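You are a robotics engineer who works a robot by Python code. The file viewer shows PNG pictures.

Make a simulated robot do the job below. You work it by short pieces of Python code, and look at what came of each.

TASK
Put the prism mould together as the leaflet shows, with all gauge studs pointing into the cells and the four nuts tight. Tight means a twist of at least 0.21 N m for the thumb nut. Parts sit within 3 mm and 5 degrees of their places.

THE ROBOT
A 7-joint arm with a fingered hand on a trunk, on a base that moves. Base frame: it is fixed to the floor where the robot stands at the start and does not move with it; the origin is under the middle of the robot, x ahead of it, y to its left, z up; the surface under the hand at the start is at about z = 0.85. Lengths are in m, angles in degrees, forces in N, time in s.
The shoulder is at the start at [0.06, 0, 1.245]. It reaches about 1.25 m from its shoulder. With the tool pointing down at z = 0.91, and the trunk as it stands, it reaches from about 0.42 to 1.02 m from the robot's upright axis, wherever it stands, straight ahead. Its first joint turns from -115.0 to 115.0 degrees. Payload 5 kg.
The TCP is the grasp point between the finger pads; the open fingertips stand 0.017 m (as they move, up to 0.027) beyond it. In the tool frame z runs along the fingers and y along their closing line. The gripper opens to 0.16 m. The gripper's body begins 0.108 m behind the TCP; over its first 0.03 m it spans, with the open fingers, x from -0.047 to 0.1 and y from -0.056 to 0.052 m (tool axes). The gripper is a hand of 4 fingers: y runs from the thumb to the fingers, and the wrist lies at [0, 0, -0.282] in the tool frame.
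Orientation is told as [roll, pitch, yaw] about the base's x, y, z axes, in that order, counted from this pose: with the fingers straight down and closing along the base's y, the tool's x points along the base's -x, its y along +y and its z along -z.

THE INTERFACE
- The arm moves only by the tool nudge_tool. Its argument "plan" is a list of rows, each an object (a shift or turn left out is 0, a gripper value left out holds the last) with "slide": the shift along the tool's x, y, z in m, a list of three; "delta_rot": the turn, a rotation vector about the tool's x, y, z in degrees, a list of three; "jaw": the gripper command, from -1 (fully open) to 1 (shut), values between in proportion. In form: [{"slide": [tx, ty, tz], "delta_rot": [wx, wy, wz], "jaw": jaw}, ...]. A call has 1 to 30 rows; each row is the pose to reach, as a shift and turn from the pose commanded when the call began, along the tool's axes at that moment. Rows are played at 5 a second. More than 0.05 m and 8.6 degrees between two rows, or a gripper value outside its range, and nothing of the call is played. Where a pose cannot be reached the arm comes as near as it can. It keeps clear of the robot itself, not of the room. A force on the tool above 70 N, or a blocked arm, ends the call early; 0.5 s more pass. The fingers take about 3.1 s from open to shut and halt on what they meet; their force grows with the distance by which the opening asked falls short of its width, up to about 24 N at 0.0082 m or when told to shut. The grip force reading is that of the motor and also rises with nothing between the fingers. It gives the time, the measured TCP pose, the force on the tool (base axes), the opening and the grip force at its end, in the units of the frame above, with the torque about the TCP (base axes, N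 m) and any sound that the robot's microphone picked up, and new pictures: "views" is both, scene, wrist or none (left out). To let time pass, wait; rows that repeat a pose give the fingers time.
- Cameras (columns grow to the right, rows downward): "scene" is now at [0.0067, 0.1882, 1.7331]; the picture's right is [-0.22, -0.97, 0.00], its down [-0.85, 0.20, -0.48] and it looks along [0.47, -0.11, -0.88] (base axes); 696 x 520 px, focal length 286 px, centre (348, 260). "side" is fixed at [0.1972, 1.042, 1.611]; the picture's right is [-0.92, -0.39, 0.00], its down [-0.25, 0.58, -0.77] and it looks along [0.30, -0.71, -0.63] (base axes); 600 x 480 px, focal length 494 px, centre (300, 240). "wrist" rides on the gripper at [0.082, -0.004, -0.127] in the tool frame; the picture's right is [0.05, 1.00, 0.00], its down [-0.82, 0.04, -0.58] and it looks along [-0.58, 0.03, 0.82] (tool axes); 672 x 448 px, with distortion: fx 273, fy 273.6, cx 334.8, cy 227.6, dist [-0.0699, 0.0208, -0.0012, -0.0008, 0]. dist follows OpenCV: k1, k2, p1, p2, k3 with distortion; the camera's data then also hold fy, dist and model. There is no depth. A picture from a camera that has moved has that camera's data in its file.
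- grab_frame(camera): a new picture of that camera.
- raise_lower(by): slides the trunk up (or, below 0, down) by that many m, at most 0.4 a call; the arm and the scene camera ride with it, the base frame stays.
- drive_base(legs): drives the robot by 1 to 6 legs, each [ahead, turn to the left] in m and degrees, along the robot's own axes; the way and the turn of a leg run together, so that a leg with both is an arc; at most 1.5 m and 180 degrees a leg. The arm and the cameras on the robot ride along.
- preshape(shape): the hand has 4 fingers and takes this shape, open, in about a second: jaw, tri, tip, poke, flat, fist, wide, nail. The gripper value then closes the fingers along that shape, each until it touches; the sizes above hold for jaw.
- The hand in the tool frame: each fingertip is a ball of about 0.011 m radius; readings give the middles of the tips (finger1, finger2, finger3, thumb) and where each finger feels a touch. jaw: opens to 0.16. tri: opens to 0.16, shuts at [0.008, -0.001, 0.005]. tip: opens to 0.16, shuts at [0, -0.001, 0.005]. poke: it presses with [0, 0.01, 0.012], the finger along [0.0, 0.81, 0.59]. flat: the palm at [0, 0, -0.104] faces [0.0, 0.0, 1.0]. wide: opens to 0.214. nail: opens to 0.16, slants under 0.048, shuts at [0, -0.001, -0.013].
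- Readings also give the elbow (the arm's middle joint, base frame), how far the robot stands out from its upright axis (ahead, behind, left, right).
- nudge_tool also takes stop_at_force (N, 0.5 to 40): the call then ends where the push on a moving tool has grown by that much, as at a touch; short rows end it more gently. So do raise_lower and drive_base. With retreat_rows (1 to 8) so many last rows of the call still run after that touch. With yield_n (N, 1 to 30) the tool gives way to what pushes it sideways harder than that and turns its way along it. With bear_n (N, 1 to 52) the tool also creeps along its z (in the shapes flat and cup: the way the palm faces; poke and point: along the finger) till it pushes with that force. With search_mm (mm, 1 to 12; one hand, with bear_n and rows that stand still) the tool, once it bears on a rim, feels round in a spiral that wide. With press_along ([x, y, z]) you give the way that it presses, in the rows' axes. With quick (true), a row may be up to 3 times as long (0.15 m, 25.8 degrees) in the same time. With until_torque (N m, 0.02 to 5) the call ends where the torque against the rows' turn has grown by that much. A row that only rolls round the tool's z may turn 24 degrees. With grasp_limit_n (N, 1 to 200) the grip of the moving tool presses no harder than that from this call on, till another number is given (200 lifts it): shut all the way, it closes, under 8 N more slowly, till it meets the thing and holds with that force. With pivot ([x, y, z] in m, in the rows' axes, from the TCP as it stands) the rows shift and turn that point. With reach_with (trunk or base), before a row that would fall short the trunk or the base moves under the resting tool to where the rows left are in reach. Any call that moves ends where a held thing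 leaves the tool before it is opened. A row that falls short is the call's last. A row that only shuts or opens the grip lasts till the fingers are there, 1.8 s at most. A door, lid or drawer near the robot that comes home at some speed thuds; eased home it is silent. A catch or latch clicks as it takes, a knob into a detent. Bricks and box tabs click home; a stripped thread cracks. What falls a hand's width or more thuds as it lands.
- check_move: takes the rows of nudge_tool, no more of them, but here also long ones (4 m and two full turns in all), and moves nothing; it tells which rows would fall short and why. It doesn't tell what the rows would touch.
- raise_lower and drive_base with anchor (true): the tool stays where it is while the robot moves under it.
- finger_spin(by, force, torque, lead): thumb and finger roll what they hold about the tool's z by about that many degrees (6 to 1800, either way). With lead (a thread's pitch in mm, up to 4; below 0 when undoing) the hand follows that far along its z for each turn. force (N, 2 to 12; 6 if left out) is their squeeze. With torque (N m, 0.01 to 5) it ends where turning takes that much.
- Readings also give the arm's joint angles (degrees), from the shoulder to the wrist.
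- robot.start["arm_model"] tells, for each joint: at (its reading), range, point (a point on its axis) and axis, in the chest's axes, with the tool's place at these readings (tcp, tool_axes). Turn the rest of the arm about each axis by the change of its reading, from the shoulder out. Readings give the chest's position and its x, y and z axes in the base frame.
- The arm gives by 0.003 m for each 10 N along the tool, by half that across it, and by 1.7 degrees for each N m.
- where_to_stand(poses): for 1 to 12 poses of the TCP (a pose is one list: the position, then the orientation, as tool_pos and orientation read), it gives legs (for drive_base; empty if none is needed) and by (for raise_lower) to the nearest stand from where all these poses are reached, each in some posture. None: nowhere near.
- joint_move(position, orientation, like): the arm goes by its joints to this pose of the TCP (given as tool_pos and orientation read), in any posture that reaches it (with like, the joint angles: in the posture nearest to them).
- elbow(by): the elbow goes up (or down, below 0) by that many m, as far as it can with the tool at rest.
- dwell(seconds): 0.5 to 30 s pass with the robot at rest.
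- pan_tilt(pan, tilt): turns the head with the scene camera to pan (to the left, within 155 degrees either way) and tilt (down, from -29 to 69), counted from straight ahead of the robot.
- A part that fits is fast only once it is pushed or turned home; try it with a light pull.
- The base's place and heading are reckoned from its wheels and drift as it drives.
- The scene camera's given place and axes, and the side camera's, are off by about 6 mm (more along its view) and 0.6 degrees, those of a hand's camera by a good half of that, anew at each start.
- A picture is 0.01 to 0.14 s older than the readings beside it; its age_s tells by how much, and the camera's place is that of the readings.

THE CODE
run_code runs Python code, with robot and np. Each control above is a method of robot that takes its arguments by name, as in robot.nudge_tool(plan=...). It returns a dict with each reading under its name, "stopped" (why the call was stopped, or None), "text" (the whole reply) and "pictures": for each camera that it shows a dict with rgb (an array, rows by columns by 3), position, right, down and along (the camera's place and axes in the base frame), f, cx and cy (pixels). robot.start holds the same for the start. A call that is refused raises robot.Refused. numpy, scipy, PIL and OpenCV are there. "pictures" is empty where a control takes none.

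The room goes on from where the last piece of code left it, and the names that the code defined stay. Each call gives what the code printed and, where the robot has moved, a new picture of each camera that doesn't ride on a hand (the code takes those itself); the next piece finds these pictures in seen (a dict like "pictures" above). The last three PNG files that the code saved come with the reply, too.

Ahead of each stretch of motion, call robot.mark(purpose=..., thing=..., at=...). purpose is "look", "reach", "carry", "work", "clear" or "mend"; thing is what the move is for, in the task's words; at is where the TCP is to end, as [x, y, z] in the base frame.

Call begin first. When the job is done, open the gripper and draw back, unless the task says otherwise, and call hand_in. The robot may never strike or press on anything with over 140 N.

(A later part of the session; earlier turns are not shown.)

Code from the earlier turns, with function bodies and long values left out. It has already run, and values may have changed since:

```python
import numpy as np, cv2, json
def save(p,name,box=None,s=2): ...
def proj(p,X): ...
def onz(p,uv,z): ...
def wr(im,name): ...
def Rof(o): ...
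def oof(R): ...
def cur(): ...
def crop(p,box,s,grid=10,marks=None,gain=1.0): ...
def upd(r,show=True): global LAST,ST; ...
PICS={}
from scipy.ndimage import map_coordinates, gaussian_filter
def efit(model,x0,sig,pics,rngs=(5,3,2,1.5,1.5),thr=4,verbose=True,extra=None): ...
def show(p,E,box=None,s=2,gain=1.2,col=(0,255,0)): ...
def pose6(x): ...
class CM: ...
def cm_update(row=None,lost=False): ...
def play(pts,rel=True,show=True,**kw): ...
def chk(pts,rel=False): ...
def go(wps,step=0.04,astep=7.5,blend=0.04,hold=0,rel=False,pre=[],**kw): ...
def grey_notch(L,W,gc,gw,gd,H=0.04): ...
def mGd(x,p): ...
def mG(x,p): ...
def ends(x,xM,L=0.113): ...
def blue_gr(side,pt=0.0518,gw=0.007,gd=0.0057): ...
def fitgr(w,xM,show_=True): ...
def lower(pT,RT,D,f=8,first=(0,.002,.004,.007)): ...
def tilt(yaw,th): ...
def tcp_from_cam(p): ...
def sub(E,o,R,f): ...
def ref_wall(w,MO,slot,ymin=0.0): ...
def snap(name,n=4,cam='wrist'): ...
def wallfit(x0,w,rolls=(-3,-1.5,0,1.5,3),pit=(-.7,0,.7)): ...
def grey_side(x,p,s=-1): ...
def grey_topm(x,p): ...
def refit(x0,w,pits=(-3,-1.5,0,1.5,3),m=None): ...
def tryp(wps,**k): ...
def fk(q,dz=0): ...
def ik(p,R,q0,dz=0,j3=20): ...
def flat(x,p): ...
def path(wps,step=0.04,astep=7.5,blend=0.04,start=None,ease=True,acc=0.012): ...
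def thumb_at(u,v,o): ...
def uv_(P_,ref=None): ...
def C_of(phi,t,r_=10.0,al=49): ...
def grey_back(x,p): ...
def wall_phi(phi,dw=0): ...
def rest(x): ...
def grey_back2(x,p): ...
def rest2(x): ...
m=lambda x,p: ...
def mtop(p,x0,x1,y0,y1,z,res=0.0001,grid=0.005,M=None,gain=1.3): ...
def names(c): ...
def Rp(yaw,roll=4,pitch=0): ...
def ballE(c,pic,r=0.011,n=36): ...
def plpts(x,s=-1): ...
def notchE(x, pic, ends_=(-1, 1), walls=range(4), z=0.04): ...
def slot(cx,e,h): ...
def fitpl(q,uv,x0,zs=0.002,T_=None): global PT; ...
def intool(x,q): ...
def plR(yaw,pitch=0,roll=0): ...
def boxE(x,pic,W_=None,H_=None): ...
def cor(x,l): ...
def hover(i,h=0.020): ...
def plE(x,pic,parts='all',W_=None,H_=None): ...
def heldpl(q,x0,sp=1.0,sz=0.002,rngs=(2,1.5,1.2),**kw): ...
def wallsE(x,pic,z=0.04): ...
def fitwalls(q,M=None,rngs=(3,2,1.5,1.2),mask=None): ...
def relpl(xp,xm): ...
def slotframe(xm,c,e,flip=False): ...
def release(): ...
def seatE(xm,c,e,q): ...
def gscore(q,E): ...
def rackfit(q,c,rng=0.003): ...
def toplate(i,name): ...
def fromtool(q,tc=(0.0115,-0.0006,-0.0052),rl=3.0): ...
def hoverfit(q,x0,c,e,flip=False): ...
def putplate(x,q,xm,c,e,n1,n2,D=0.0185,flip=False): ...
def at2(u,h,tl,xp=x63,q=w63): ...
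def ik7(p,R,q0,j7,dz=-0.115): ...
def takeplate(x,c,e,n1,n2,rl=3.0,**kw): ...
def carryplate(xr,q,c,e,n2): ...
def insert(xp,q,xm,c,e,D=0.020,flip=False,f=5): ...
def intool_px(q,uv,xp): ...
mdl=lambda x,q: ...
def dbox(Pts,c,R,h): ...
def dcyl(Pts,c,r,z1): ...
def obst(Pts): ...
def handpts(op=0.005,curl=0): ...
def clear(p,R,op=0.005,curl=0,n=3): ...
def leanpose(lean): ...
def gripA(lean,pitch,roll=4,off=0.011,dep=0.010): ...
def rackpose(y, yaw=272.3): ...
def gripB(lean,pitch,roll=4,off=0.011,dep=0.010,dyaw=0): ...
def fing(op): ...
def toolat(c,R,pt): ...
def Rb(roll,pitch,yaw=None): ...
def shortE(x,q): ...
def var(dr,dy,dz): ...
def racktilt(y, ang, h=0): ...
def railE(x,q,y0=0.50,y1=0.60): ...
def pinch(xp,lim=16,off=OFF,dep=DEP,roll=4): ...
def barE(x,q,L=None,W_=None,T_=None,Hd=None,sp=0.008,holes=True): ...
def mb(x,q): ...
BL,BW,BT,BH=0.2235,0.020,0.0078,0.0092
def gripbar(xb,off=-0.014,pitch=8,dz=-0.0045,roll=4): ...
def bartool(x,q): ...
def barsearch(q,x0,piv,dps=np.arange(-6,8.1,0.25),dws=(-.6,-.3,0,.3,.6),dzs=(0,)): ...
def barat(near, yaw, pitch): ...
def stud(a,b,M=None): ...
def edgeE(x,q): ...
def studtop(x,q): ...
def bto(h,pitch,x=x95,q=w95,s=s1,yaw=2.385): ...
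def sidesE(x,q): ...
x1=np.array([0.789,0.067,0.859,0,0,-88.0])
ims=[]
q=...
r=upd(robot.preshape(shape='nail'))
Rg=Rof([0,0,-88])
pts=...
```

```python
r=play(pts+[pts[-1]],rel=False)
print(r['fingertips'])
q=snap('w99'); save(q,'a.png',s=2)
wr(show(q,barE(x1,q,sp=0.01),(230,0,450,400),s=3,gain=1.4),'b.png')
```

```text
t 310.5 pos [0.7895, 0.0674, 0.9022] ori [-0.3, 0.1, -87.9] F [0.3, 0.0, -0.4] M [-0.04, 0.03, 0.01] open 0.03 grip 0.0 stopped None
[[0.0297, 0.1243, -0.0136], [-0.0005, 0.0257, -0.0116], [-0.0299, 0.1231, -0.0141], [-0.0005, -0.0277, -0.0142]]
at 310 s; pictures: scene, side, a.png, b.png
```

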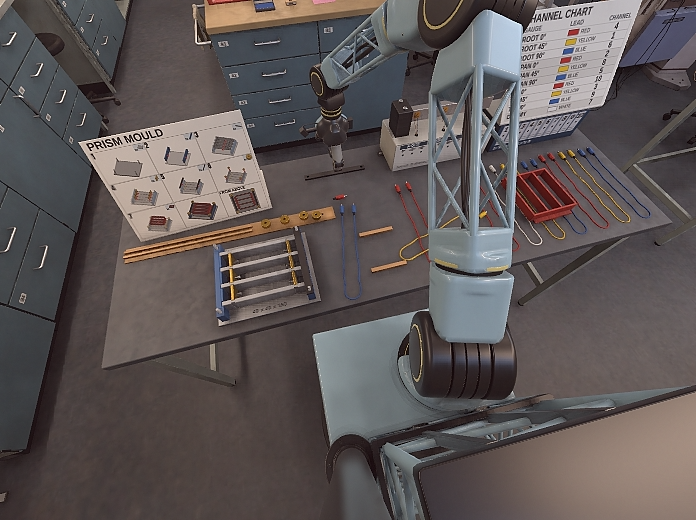

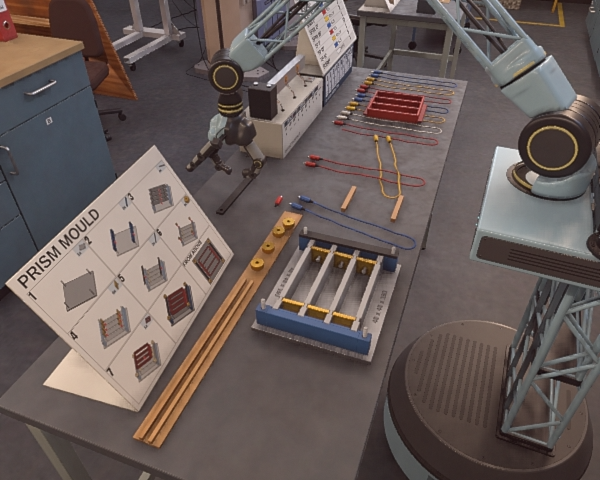

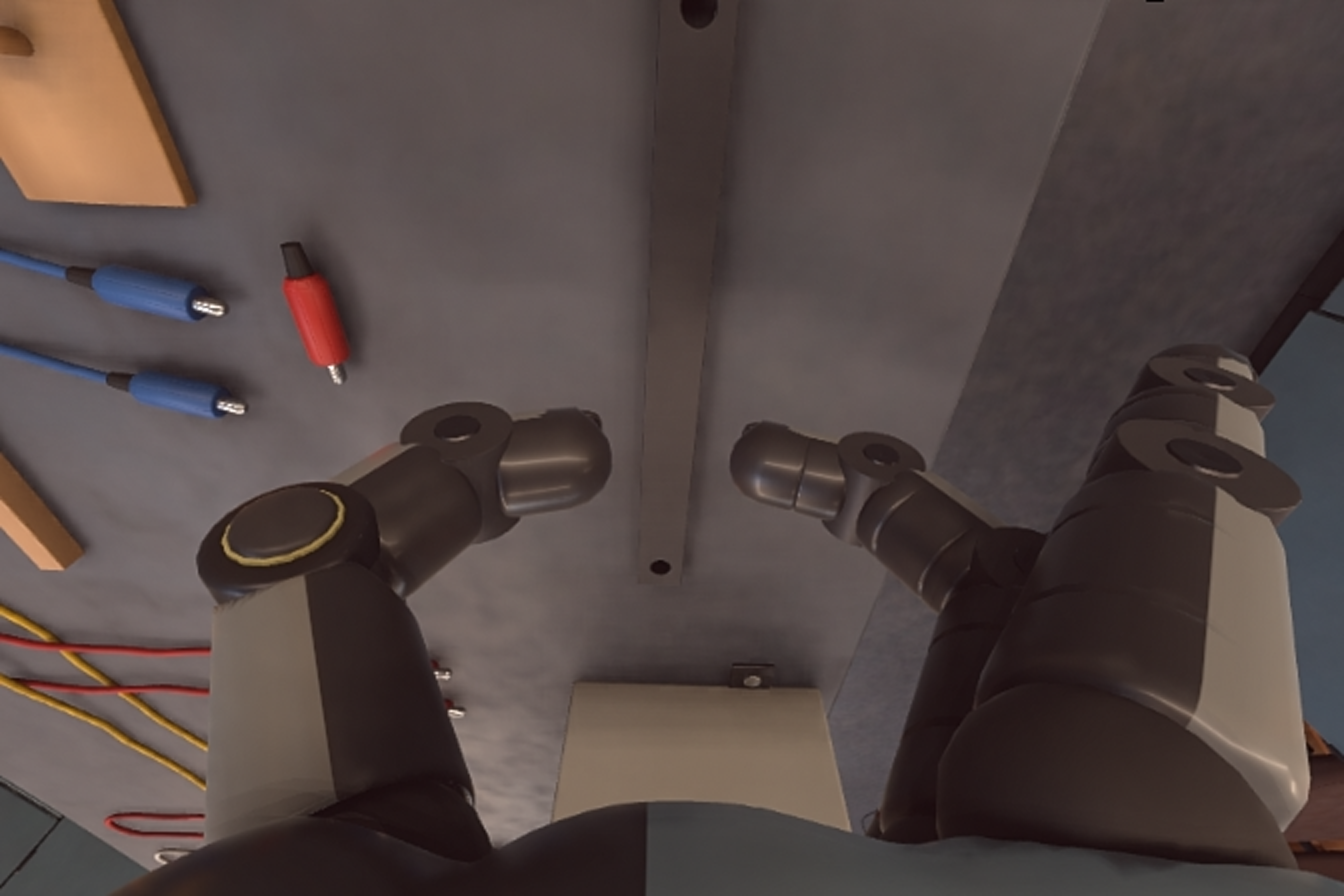

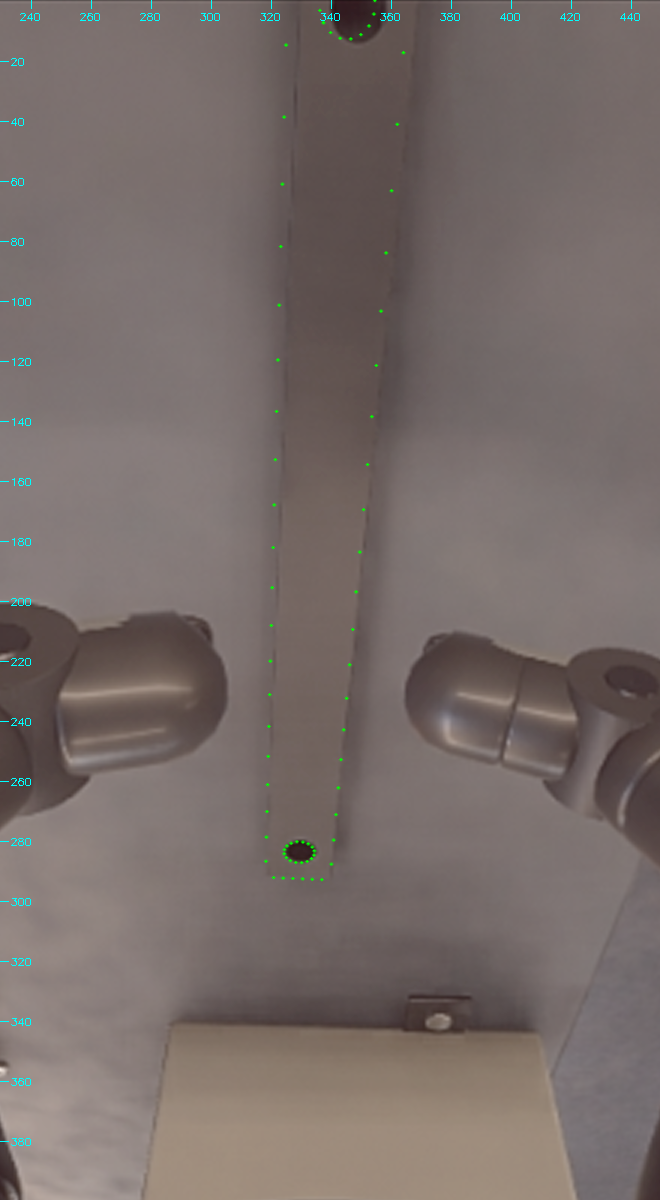

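```python
q=PICS['w99']
xb1=efit(barE,[0.790,0.067,0.859,0,0,-87.6],[.002,.002,.001,.01,.01,1],[q],rngs=(3,2,1.5,1.2),thr=2)
wr(show(q,barE(xb1,q,sp=0.01),(230,0,450,320),s=3,gain=1.4),'b.png')
tp=q['tips']@q['Rt'].T+q['tcp']
wr(crop(q,(250,185,430,275),7,gain=1.6,marks=[([t],(0,255,0)) for t in tp]),'a.png')
q2=snap('sd99',cam='side'); wr(crop(q2,(170,110,290,230),8,gain=1.5),'c.png')
print(q['tcp'],oof(q['Rt']),q['tips'])
```

```text
fit [  0.7899   0.0667   0.8582  -0.       0.     -88.4631] 
 sd [0.0001 0.0001 0.0002 0.01   0.01   0.0521] n 69 med 0.2 inl 0.96
[0.7905 0.0681 0.9026] [ -0.1337   0.1863 -87.9241] [[ 0.0297  0.1243 -0.0136]
 [-0.0005  0.0257 -0.0116]
 [-0.0299  0.1231 -0.0141]
 [-0.0005 -0.0277 -0.0142]]
at 310 s; pictures: b.png, a.png, c.png
```

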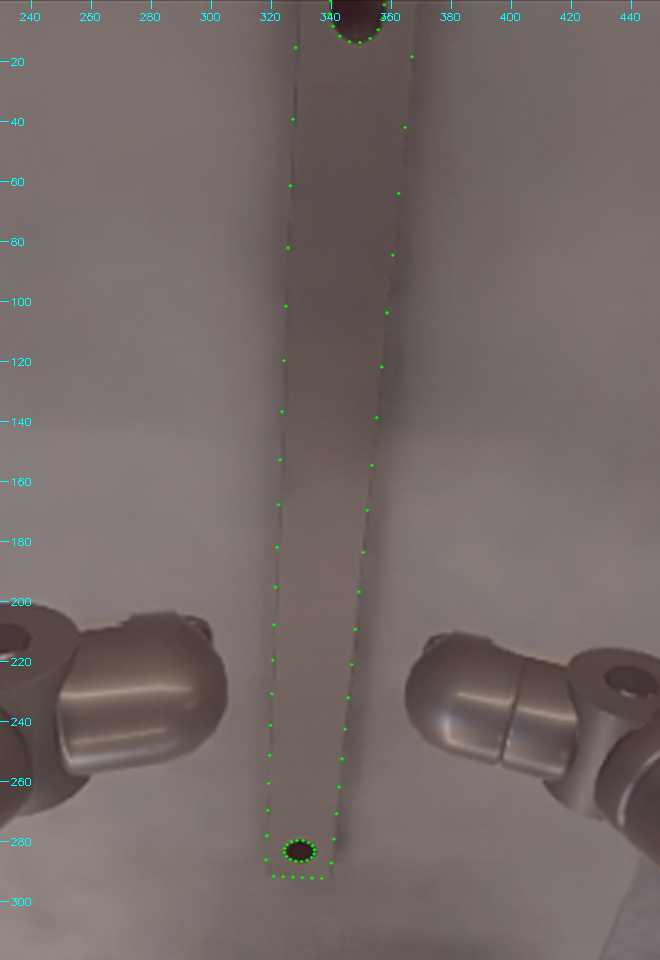

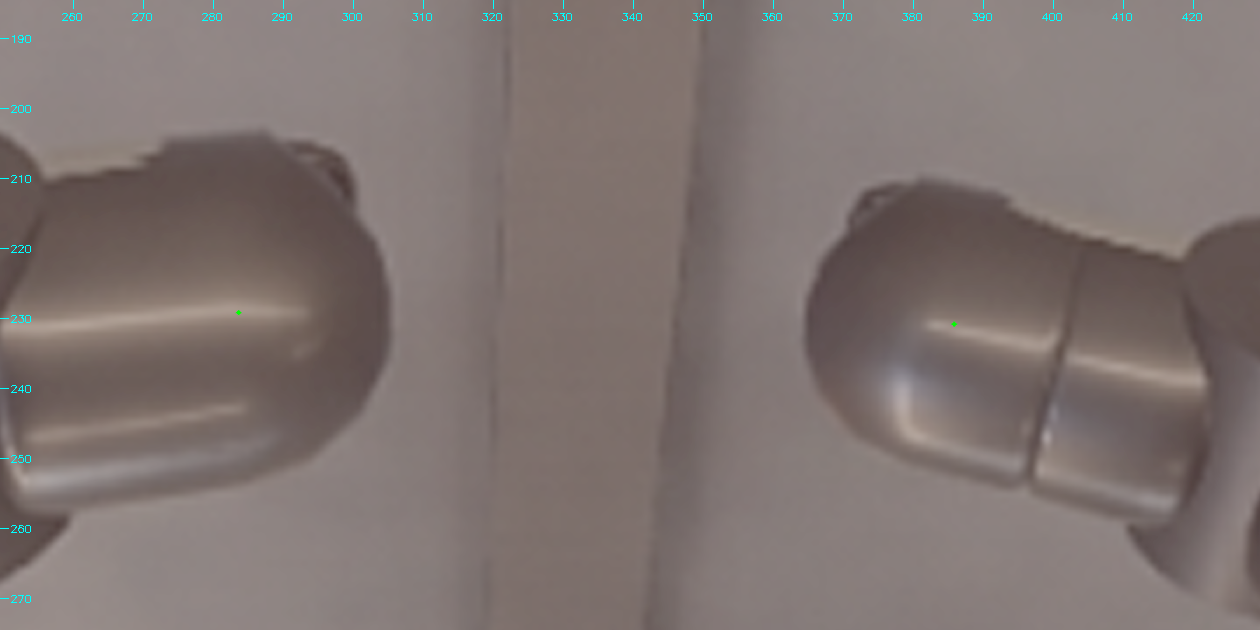

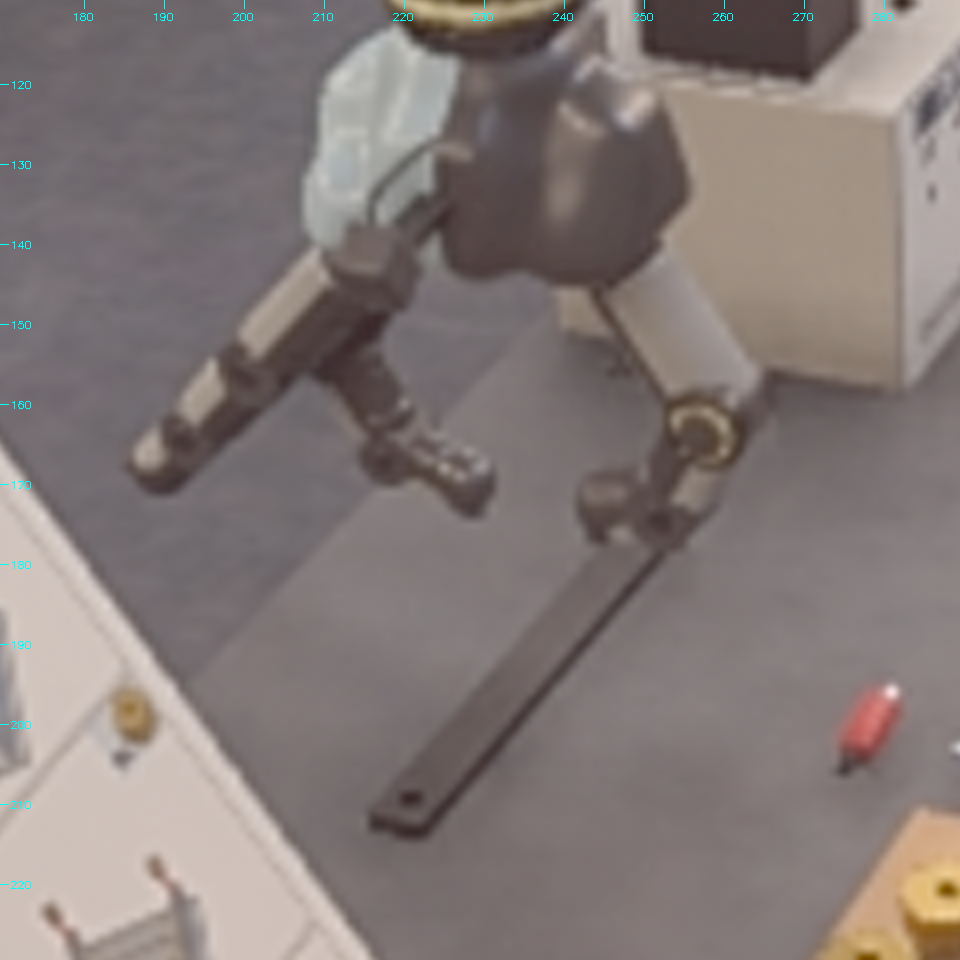

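```python
po,Ro=pose6(xb1)
Rg=Rof([2,0,xb1[5]])
pg=po+Ro@[-0.007,0,0]; pg[2]=0.8565; pg=pg-Rg@[0,-0.0005,0]
print(pg)
r=go([(pg,Rg)],step=0.02,rel=True)
r=play([cur()]*5,bear_n=3)
print(r['text'])
q=snap('w100'); save(q,'a.png',s=2)
```

```text
[0.7902 0.0737 0.8565]
t 311.8 pos [0.7892, 0.0737, 0.8581] ori [1.9, 0.0, -88.4] F [0.4, -0.2, -0.1] M [0.01, -0.02, 0.0] open 0.03 grip 0.0 stopped None
t 313.0 pos [0.7893, 0.0744, 0.8528] ori [1.9, 0.0, -88.2] F [0.6, 0.1, 0.0] M [0.02, -0.03, -0.04] open 0.03 grip 0.0 stopped None
clock: 313.0
tool_pos: [0.7893, 0.0744, 0.8528]
orientation: [1.9, 0.0, -88.2]
wrist_force: [0.6, 0.1, 0.0]
mean force: [-0.1, -0.06, 0.12]
moment: [0.02, -0.03, -0.04]
opening: 0.03
gripper_force: 0.0
shape: nail
fingertips: [[0.0297, 0.1243, -0.0136], [-0.0005, 0.0257, -0.0116], [-0.0303, 0.1226, -0.013], [-0.0005, -0.0277, -0.0142]]
joint angles: [12.6, 48.7, 26.9, 92.9, -29.7, 43.7, 26.0]
elbow: [0.455, -0.0698, 1.4292]
joints allow a turn about the tool's z of: [210.0, -220.0]
trunk travel left (down, up): [-0.485, 0.505]
robot x, y, heading: [0.0, 0.0053, 0.0]
stands out: [0.929, 0.31, 0.35, 0.35]
chest position: [0.0005, -0.0012, 1.1295]
chest axes: [[1.0, 0.0, -0.0001], [0.0, 1.0, -0.0001], [0.0001, 0.0001, 1.0]]
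head pan, tilt: [-12.9, 61.1]
at 313 s; pictures: scene, side, a.png
```

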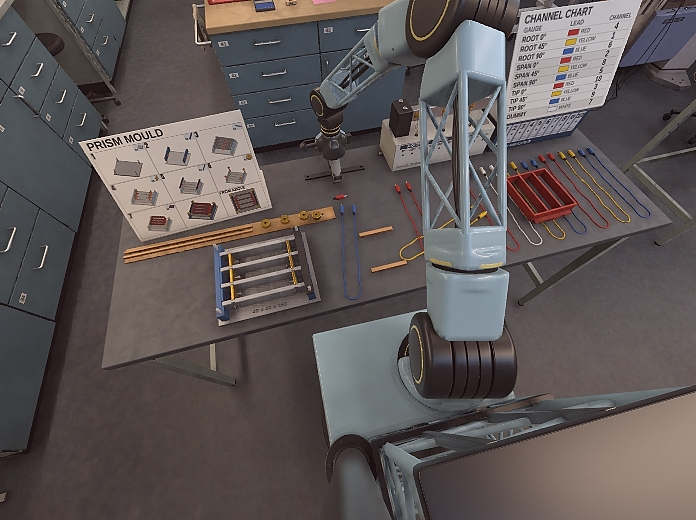

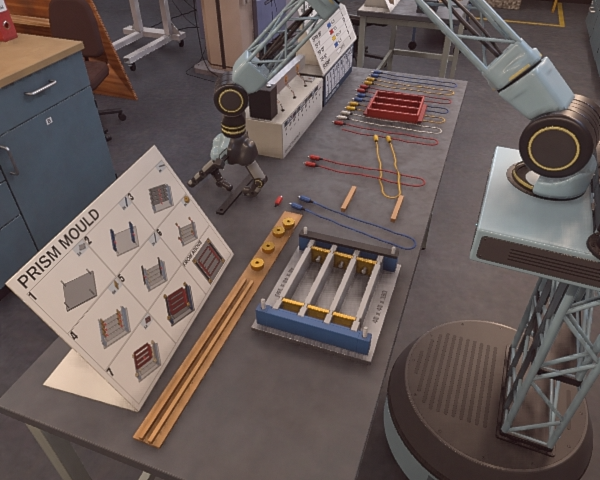

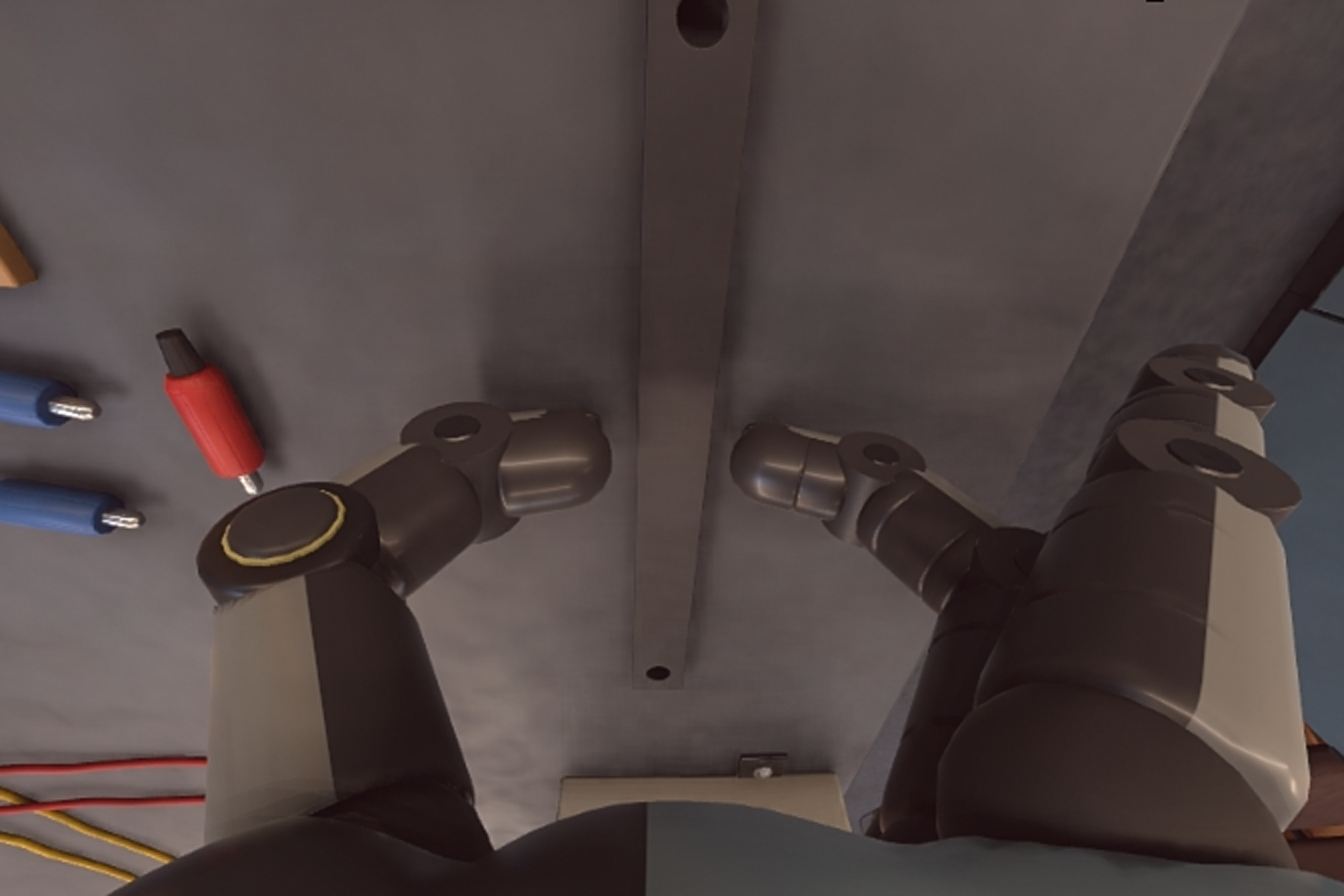

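```python
q=PICS['w100']
xb=efit(barE,xb1,[.002,.002,.002,.01,.3,1],[q],rngs=(3,2,1.5,1.2),thr=2); bartool(xb,q)
p,R=cur(); p2=p+R@[-0.0015,0.0003,0]
r=play([(p2,R)]*6,bear_n=3)
print(r['text'])
```

```text
fit [  0.7893   0.0658   0.8576  -0.0001  -0.5087 -88.6468] 
 sd [0.0001 0.0001 0.0004 0.01   0.1975 0.0405] n 82 med 0.26 inl 0.8
tips in bar [[-7.2, 25.9, 7.6], [-7.0, -27.5, 8.4]] bar rot in tool [-1.89 -0.44 -0.22]
t 314.4 pos [0.7908, 0.0715, 0.8497] ori [1.8, 0.0, -88.2] F [-2.2, -0.7, 2.8] M [0.0, 0.07, 0.01] open 0.0301 grip 0.0 stopped None
clock: 314.4
tool_pos: [0.7908, 0.0715, 0.8497]
orientation: [1.8, 0.0, -88.2]
wrist_force: [-2.2, -0.7, 2.8]
mean force: [-0.44, 0.01, 1.29]
moment: [0.0, 0.07, 0.01]
opening: 0.0301
gripper_force: 0.0
shape: nail
fingertips: [[0.0297, 0.1243, -0.0136], [-0.0005, 0.0257, -0.0116], [-0.0303, 0.1226, -0.013], [-0.0005, -0.0277, -0.0142]]
touch: [-, -, -, [0.0003, -0.0274, -0.0024]]
joint angles: [12.7, 49.0, 26.8, 92.9, -29.7, 43.5, 25.9]
elbow: [0.4577, -0.0657, 1.4263]
joints allow a turn about the tool's z of: [210.0, -220.0]
trunk travel left (down, up): [-0.485, 0.505]
robot x, y, heading: [0.0, 0.0053, 0.0]
stands out: [0.929, 0.31, 0.35, 0.35]
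chest position: [0.0003, -0.0012, 1.1295]
chest axes: [[1.0, 0.0, 0.0001], [0.0, 1.0, 0.0], [-0.0001, 0.0, 1.0]]
head pan, tilt: [-12.9, 61.1]
at 314 s; pictures: scene, side
```

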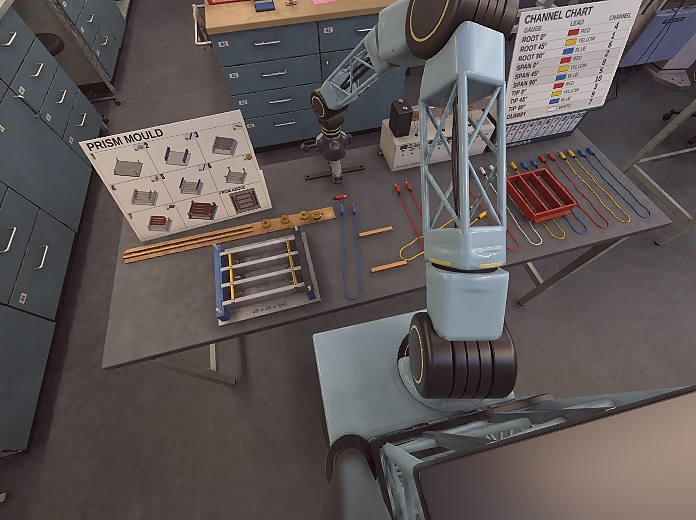

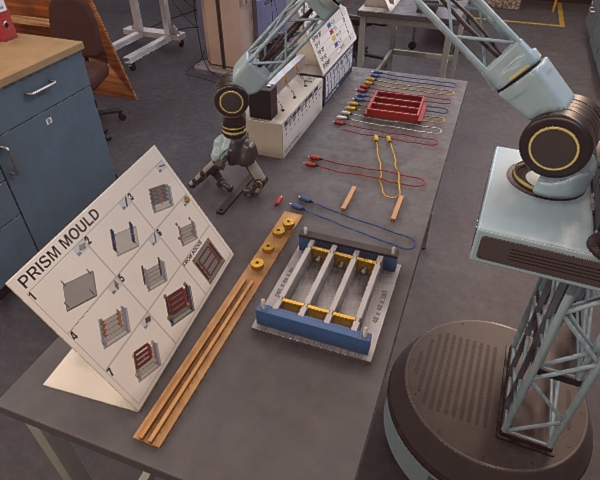

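```python
print(onz(PICS['w100'],np.array([[510,245],[620,10.]]),0.851))
p,R=cur()
r=play([(p,R,0.0)]*5,bear_n=3,grasp_limit_n=18)
print(r['text'])
q=snap('w101'); save(q,'a.png',s=2)
xb=efit(barE,xb,[.002,.002,.002,.01,.3,1],[q],rngs=(3,2,1.5,1.2),thr=2); bartool(xb,q)
```

```text
[[0.9028 0.0571 0.851 ]
 [0.8934 0.1756 0.851 ]]
t 316.4 pos [0.7905, 0.0722, 0.848] ori [1.9, 0.0, -88.2] F [0.2, -0.2, 3.3] M [0.01, -0.03, 0.02] open 0.0151 grip 5.4 stopped None
clock: 316.4
tool_pos: [0.7905, 0.0722, 0.848]
orientation: [1.9, 0.0, -88.2]
wrist_force: [0.2, -0.2, 3.3]
mean force: [0.64, -0.3, 2.67]
moment: [0.01, -0.03, 0.02]
opening: 0.0151
gripper_force: 5.4
shape: nail
fingertips: [[0.03, 0.1148, -0.0066], [-0.0003, 0.0159, -0.012], [-0.0301, 0.1152, -0.0076], [0.0002, -0.0211, -0.0148]]
touch: [-, [0.0006, 0.0083, -0.0084], -, [0.0003, -0.0129, -0.0084]]
joint angles: [12.6, 49.0, 26.7, 92.9, -29.8, 43.4, 25.9]
elbow: [0.4575, -0.0677, 1.4281]
joints allow a turn about the tool's z of: [210.0, -220.0]
trunk travel left (down, up): [-0.485, 0.505]
robot x, y, heading: [0.0, 0.0053, 0.0]
stands out: [0.922, 0.31, 0.35, 0.35]
chest position: [0.0004, -0.0012, 1.1295]
chest axes: [[1.0, 0.0, 0.0], [0.0, 1.0, 0.0], [0.0, 0.0, 1.0]]
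head pan, tilt: [-12.9, 61.1]
fit [  0.7884   0.0663   0.8568  -0.0001  -0.8143 -88.5909] 
 sd [0.0001 0.0001 0.0003 0.01   0.1887 0.0404] n 76 med 0.23 inl 0.96
tips in bar [[-5.4, 18.4, 3.9], [-5.7, -18.7, 5.4]] bar rot in tool [-2.02 -0.82 -0.17]
at 316 s; pictures: scene, side, a.png
```

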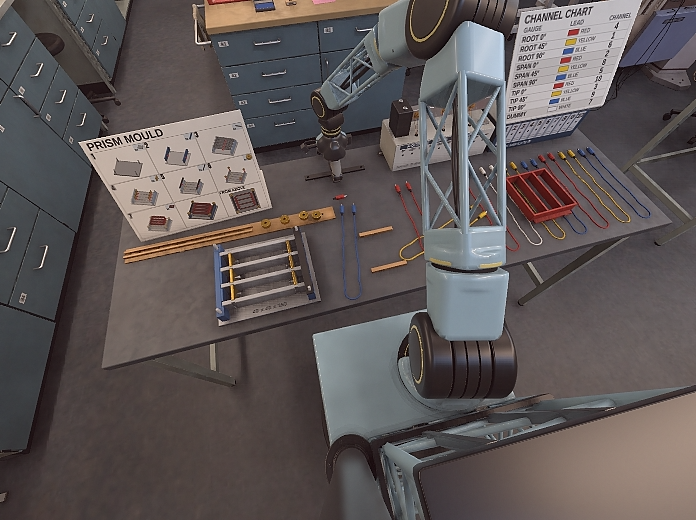

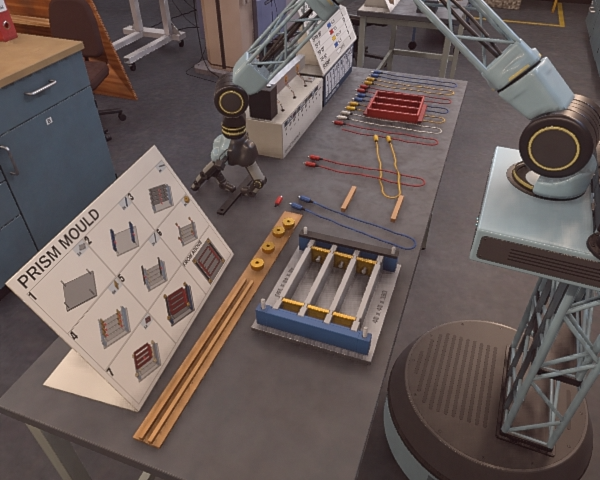

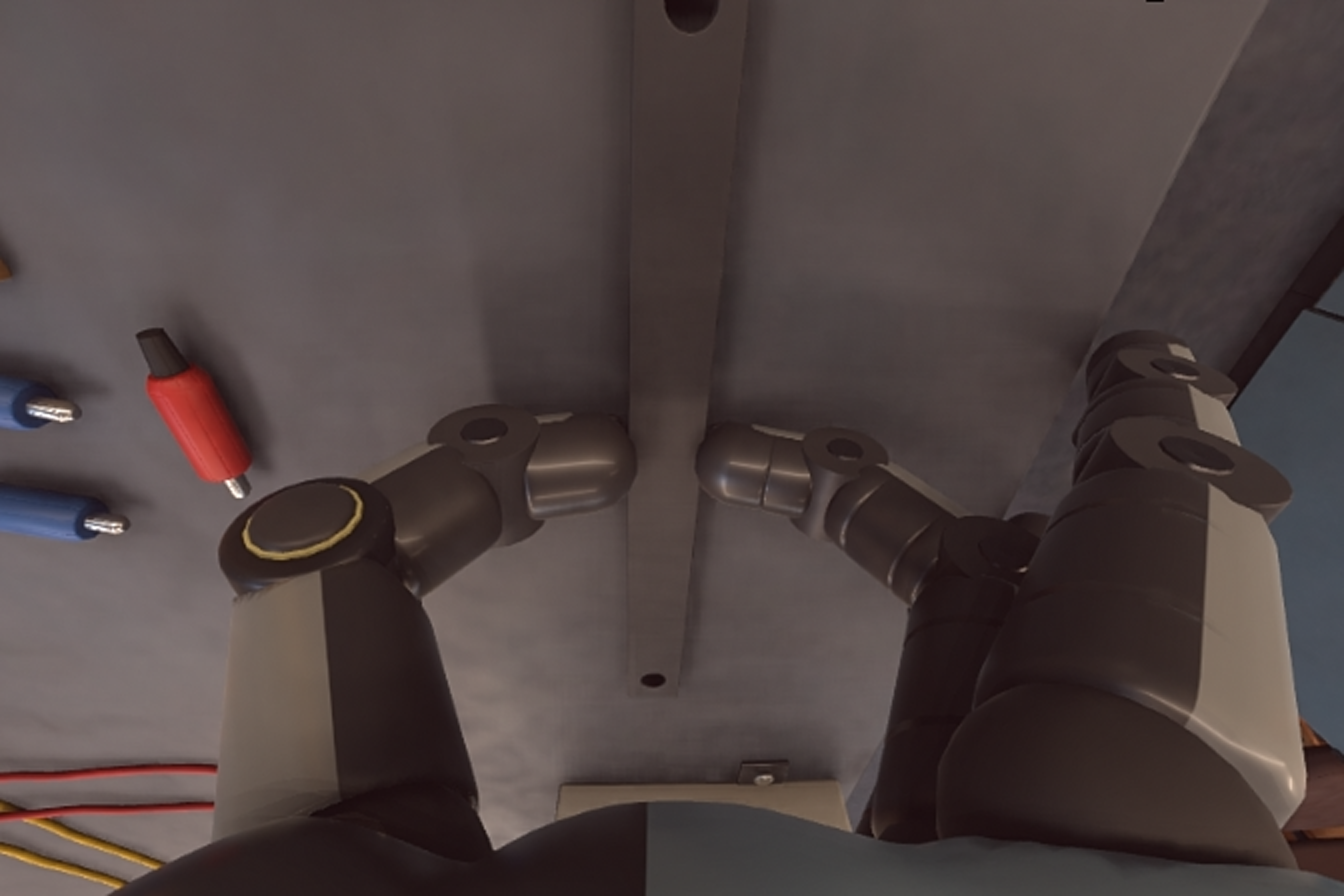

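```python
r=upd(robot.dwell(seconds=0.6)); print(r['text'])
q=snap('w102'); tp=q['tips']@q['Rt'].T+q['tcp']
wr(crop(q,(250,185,430,275),7,gain=1.7,marks=[([t],(0,255,0)) for t in tp]),'a.png')
q2=snap('sd102',cam='side'); wr(crop(q2,(180,150,280,225),10,gain=1.5),'c.png')
```

```text
t 317.0 pos [0.7905, 0.0722, 0.848] ori [1.9, 0.0, -88.2] F [0.8, -0.7, 3.0] M [0.0, 0.0, 0.0] open 0.0151 grip 4.7 stopped None
clock: 317.0
tool_pos: [0.7905, 0.0722, 0.848]
orientation: [1.9, 0.0, -88.2]
wrist_force: [0.8, -0.7, 3.0]
mean force: [0.88, 0.01, 3.15]
moment: [0.0, 0.0, 0.0]
opening: 0.0151
gripper_force: 4.7
shape: nail
fingertips: [[0.03, 0.1148, -0.0066], [-0.0003, 0.0159, -0.012], [-0.0301, 0.1152, -0.0076], [0.0002, -0.0211, -0.0148]]
touch: [-, [-0.0004, 0.009, -0.0084], -, [0.0001, -0.0129, -0.0075]]
joint angles: [12.6, 49.0, 26.7, 92.9, -29.8, 43.4, 25.9]
elbow: [0.4544, -0.0683, 1.4282]
trunk travel left (down, up): [-0.485, 0.505]
robot x, y, heading: [0.0, 0.0053, 0.0]
stands out: [0.922, 0.31, 0.35, 0.35]
chest position: [0.0004, -0.0012, 1.1295]
chest axes: [[1.0, 0.0, 0.0], [0.0, 1.0, 0.0], [0.0, 0.0, 1.0]]
head pan, tilt: [-12.9, 61.1]
at 317 s; pictures: scene, side, a.png, c.png
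```

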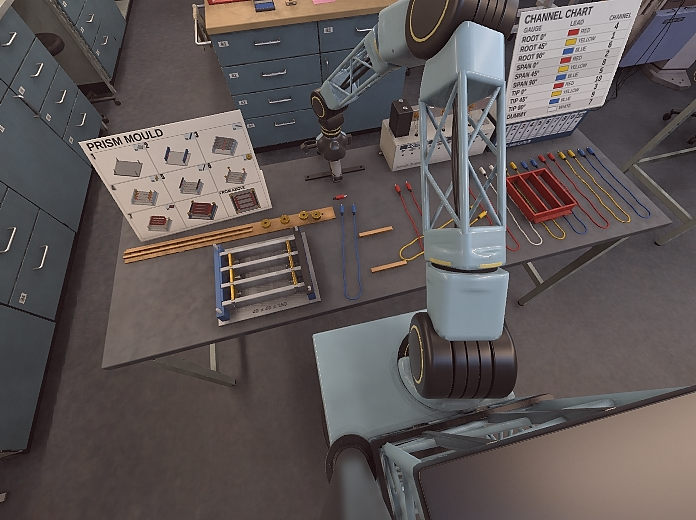

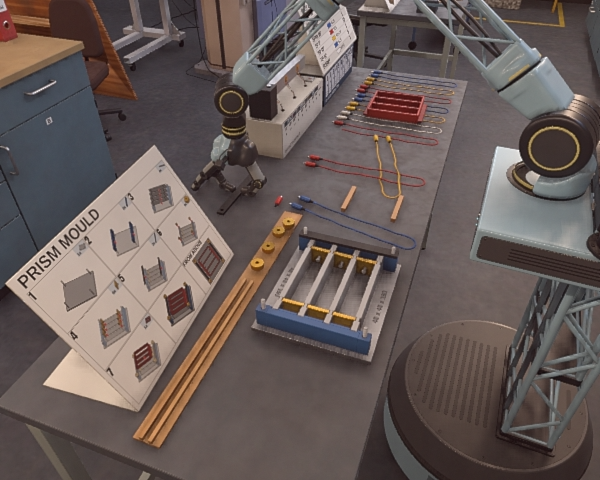

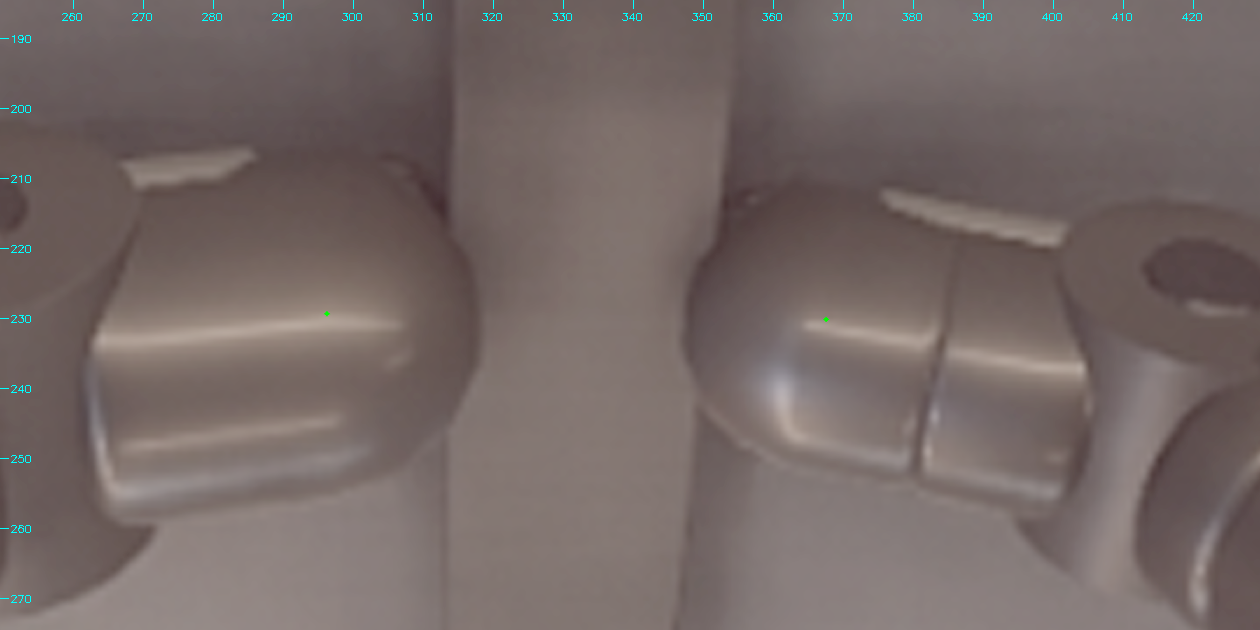

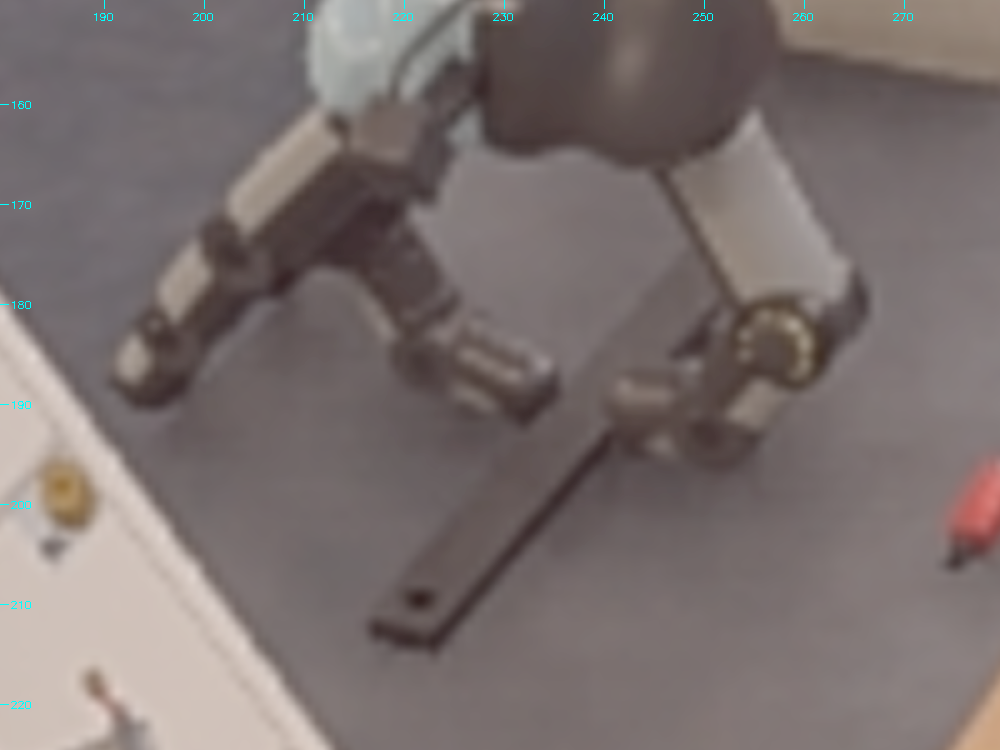

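```python
robot.mark(purpose='carry',thing='second black clamp bar',at=[0.413,0.466,0.91])
p,R=cur()
r=play([(p+[0,0,d],R,0.0) for d in (0.003,0.008,0.014,0.018,0.018,0.018)])
print(r['text'])
q=snap('w103'); save(q,'a.png',s=2)
q2=snap('sd103',cam='side'); wr(crop(q2,(180,140,280,225),10,gain=1.5),'c.png')
```

```text
t 318.4 pos [0.7906, 0.0733, 0.8619] ori [1.9, 0.0, -88.2] F [-1.0, 0.5, 0.3] M [-0.03, -0.03, 0.0] open 0.001 grip 0.1 stopped stopped in row 5: the held thing left the tool; the commanded pose is now the measured one
clock: 318.4
tool_pos: [0.7906, 0.0733, 0.8619]
orientation: [1.9, 0.0, -88.2]
wrist_force: [-1.0, 0.5, 0.3]
moment: [-0.03, -0.03, 0.0]
opening: 0.001
gripper_force: 0.1
shape: nail
fingertips: [[0.0301, 0.1229, -0.0129], [0.0003, 0.0072, -0.0117], [-0.0301, 0.1246, -0.0154], [0.0, -0.0155, -0.0141]]
joint angles: [12.9, 47.9, 27.1, 92.9, -29.1, 44.3, 25.5]
elbow: [0.449, -0.0705, 1.4368]
joints allow a turn about the tool's z of: [210.0, -220.0]
trunk travel left (down, up): [-0.485, 0.505]
robot x, y, heading: [0.0, 0.0053, 0.0]
stands out: [0.931, 0.31, 0.35, 0.35]
chest position: [0.0004, -0.0013, 1.1295]
chest axes: [[1.0, 0.0, 0.0], [0.0, 1.0, 0.0], [0.0, 0.0, 1.0]]
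head pan, tilt: [-12.9, 61.1]
stopped in row 5: the held thing left the tool; the commanded pose is now the measured one
at 318 s; pictures: scene, side, a.png, c.png
```

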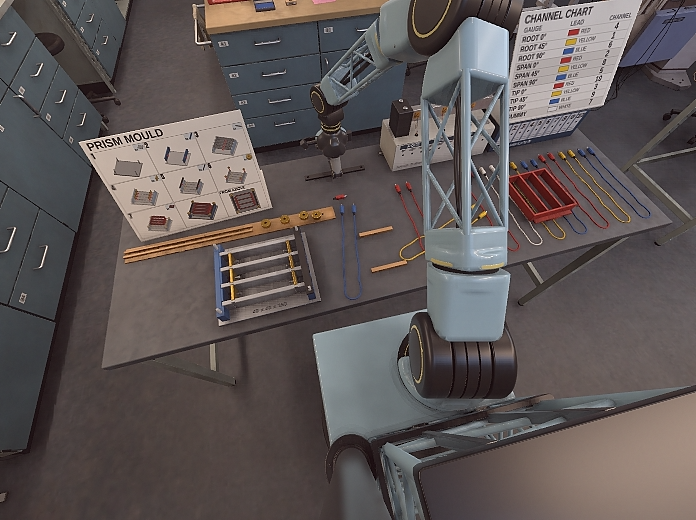

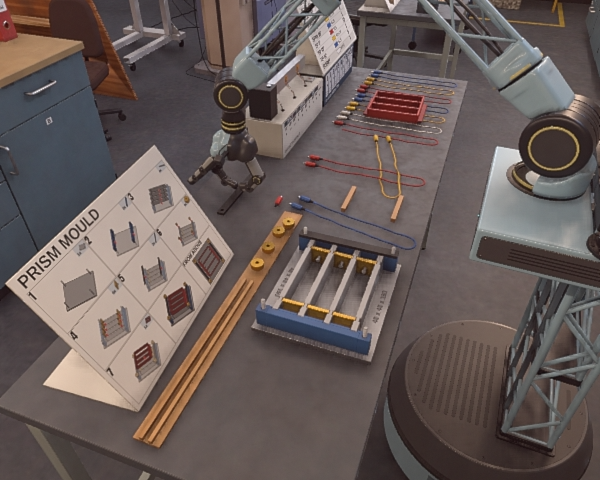

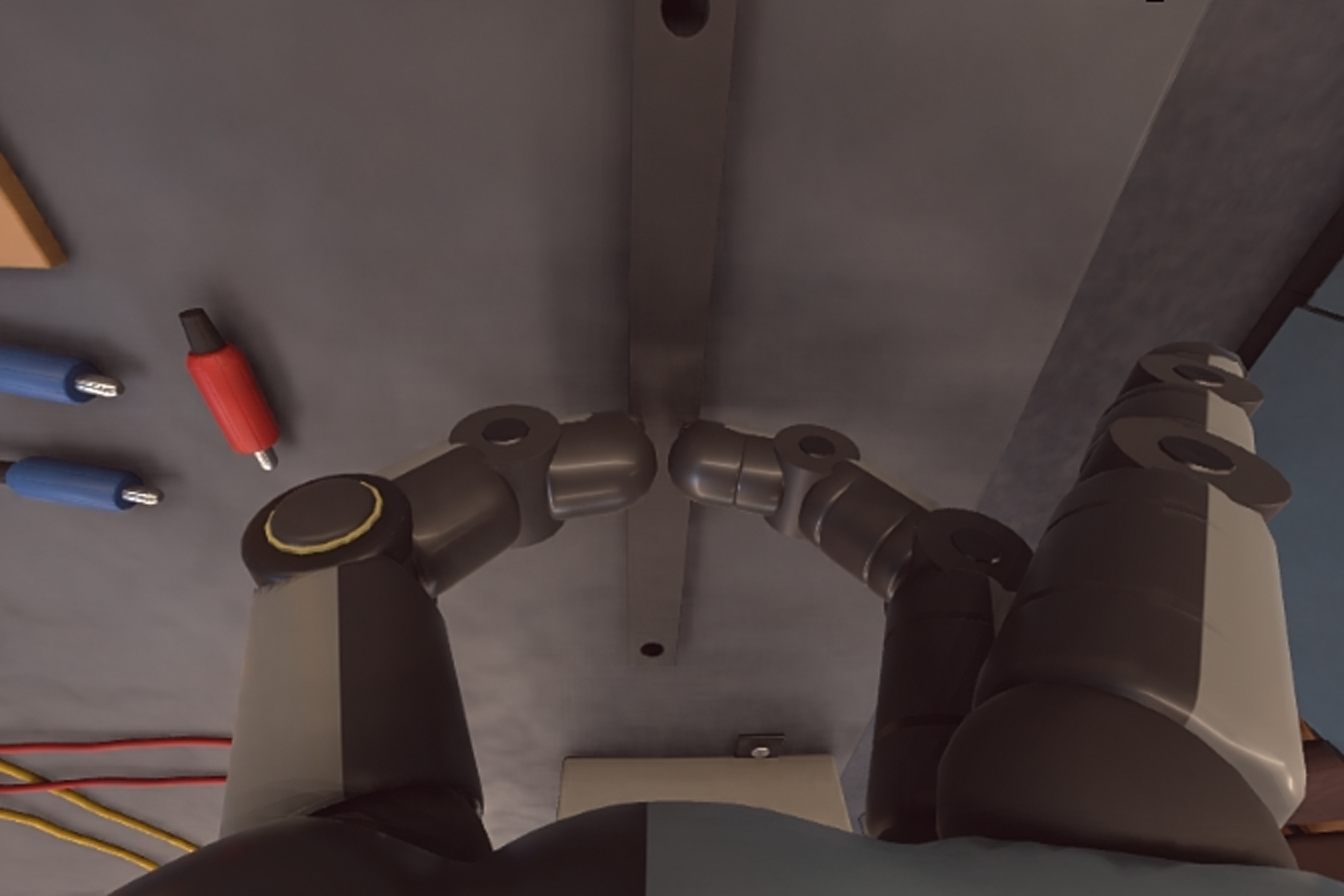

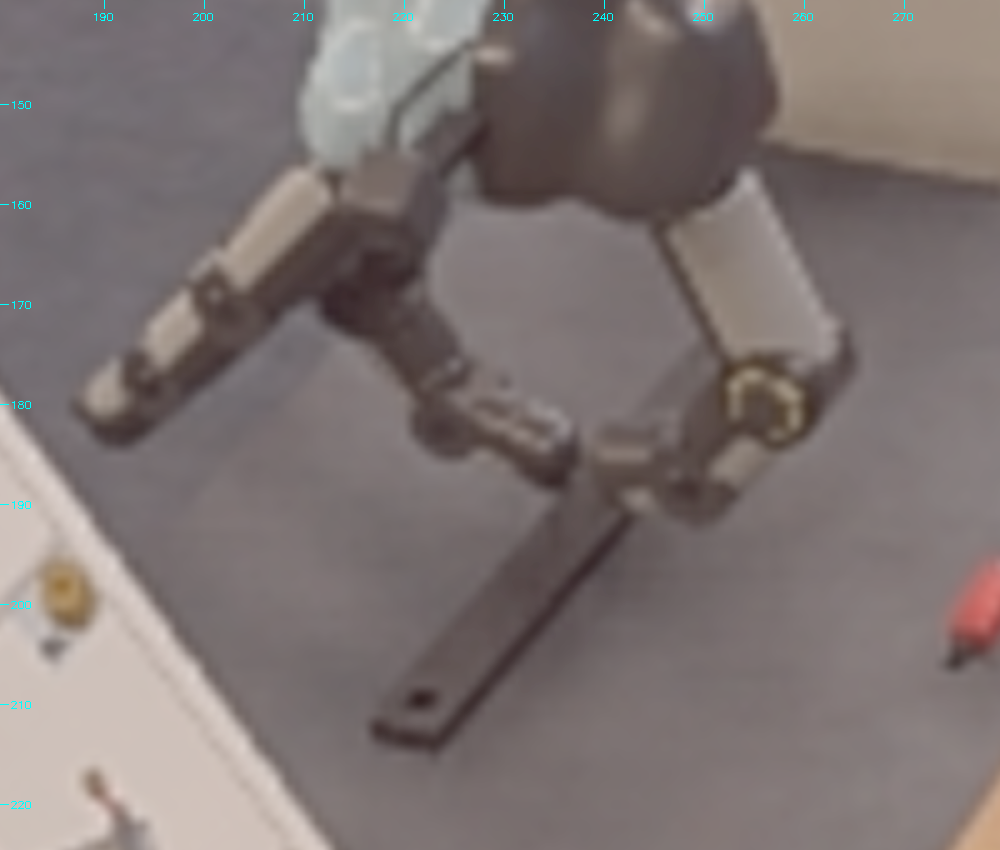

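```python
xb1=np.array([0.7890,0.0662,0.8572,0,0,-88.55])
def prof(q,x,u0,u1,side=-1):
    po,Ro=pose6(x); zs=np.arange(0.006,-0.0161,-0.0005); us=np.linspace(u0,u1,30)
    P_=np.array([[po+Ro@[u,side*BW/2,z] for u in us] for z in zs]); uv=proj(q,P_)
    g=map_coordinates(q['rgb'].astype(float).mean(2),[uv[...,1],uv[...,0]],order=3).mean(1)
    return zs,g
import matplotlib; 
for n,u0,u1 in [('w57',0.075,0.105),('w62',0.04,0.09),('w95',-0.09,-0.06),('w97',-0.09,-0.06),('w2',-0.1,-0.05)]:
    zs,g=prof(PICS[n],xb1,u0,u1); print(n,' '.join('%d'%v for v in g))
print(' '.join('%.1f'%(z*1000) for z in zs))
for n,q in PICS.items():
    if q.get('cam','wrist')=='wrist' and 'tips' in q and q['tips'] is not None:
        tp=q['tips']@q['Rt'].T+q['tcp']
        if tp[:,2].min()<0.868: print(n,q['tcp'].round(3),oof(q['Rt']).round(0),tp[:,2].round(4),q['tips'][[1,3]].tolist())
```

```text
Traceback (most recent call last):
  File "code165", line 7, in <module>
    import matplotlib;
    ^^^^^^^^^^^^^^^^^
ModuleNotFoundError: No module named 'matplotlib'
at 318 s; pictures: none, as the robot has not moved
```

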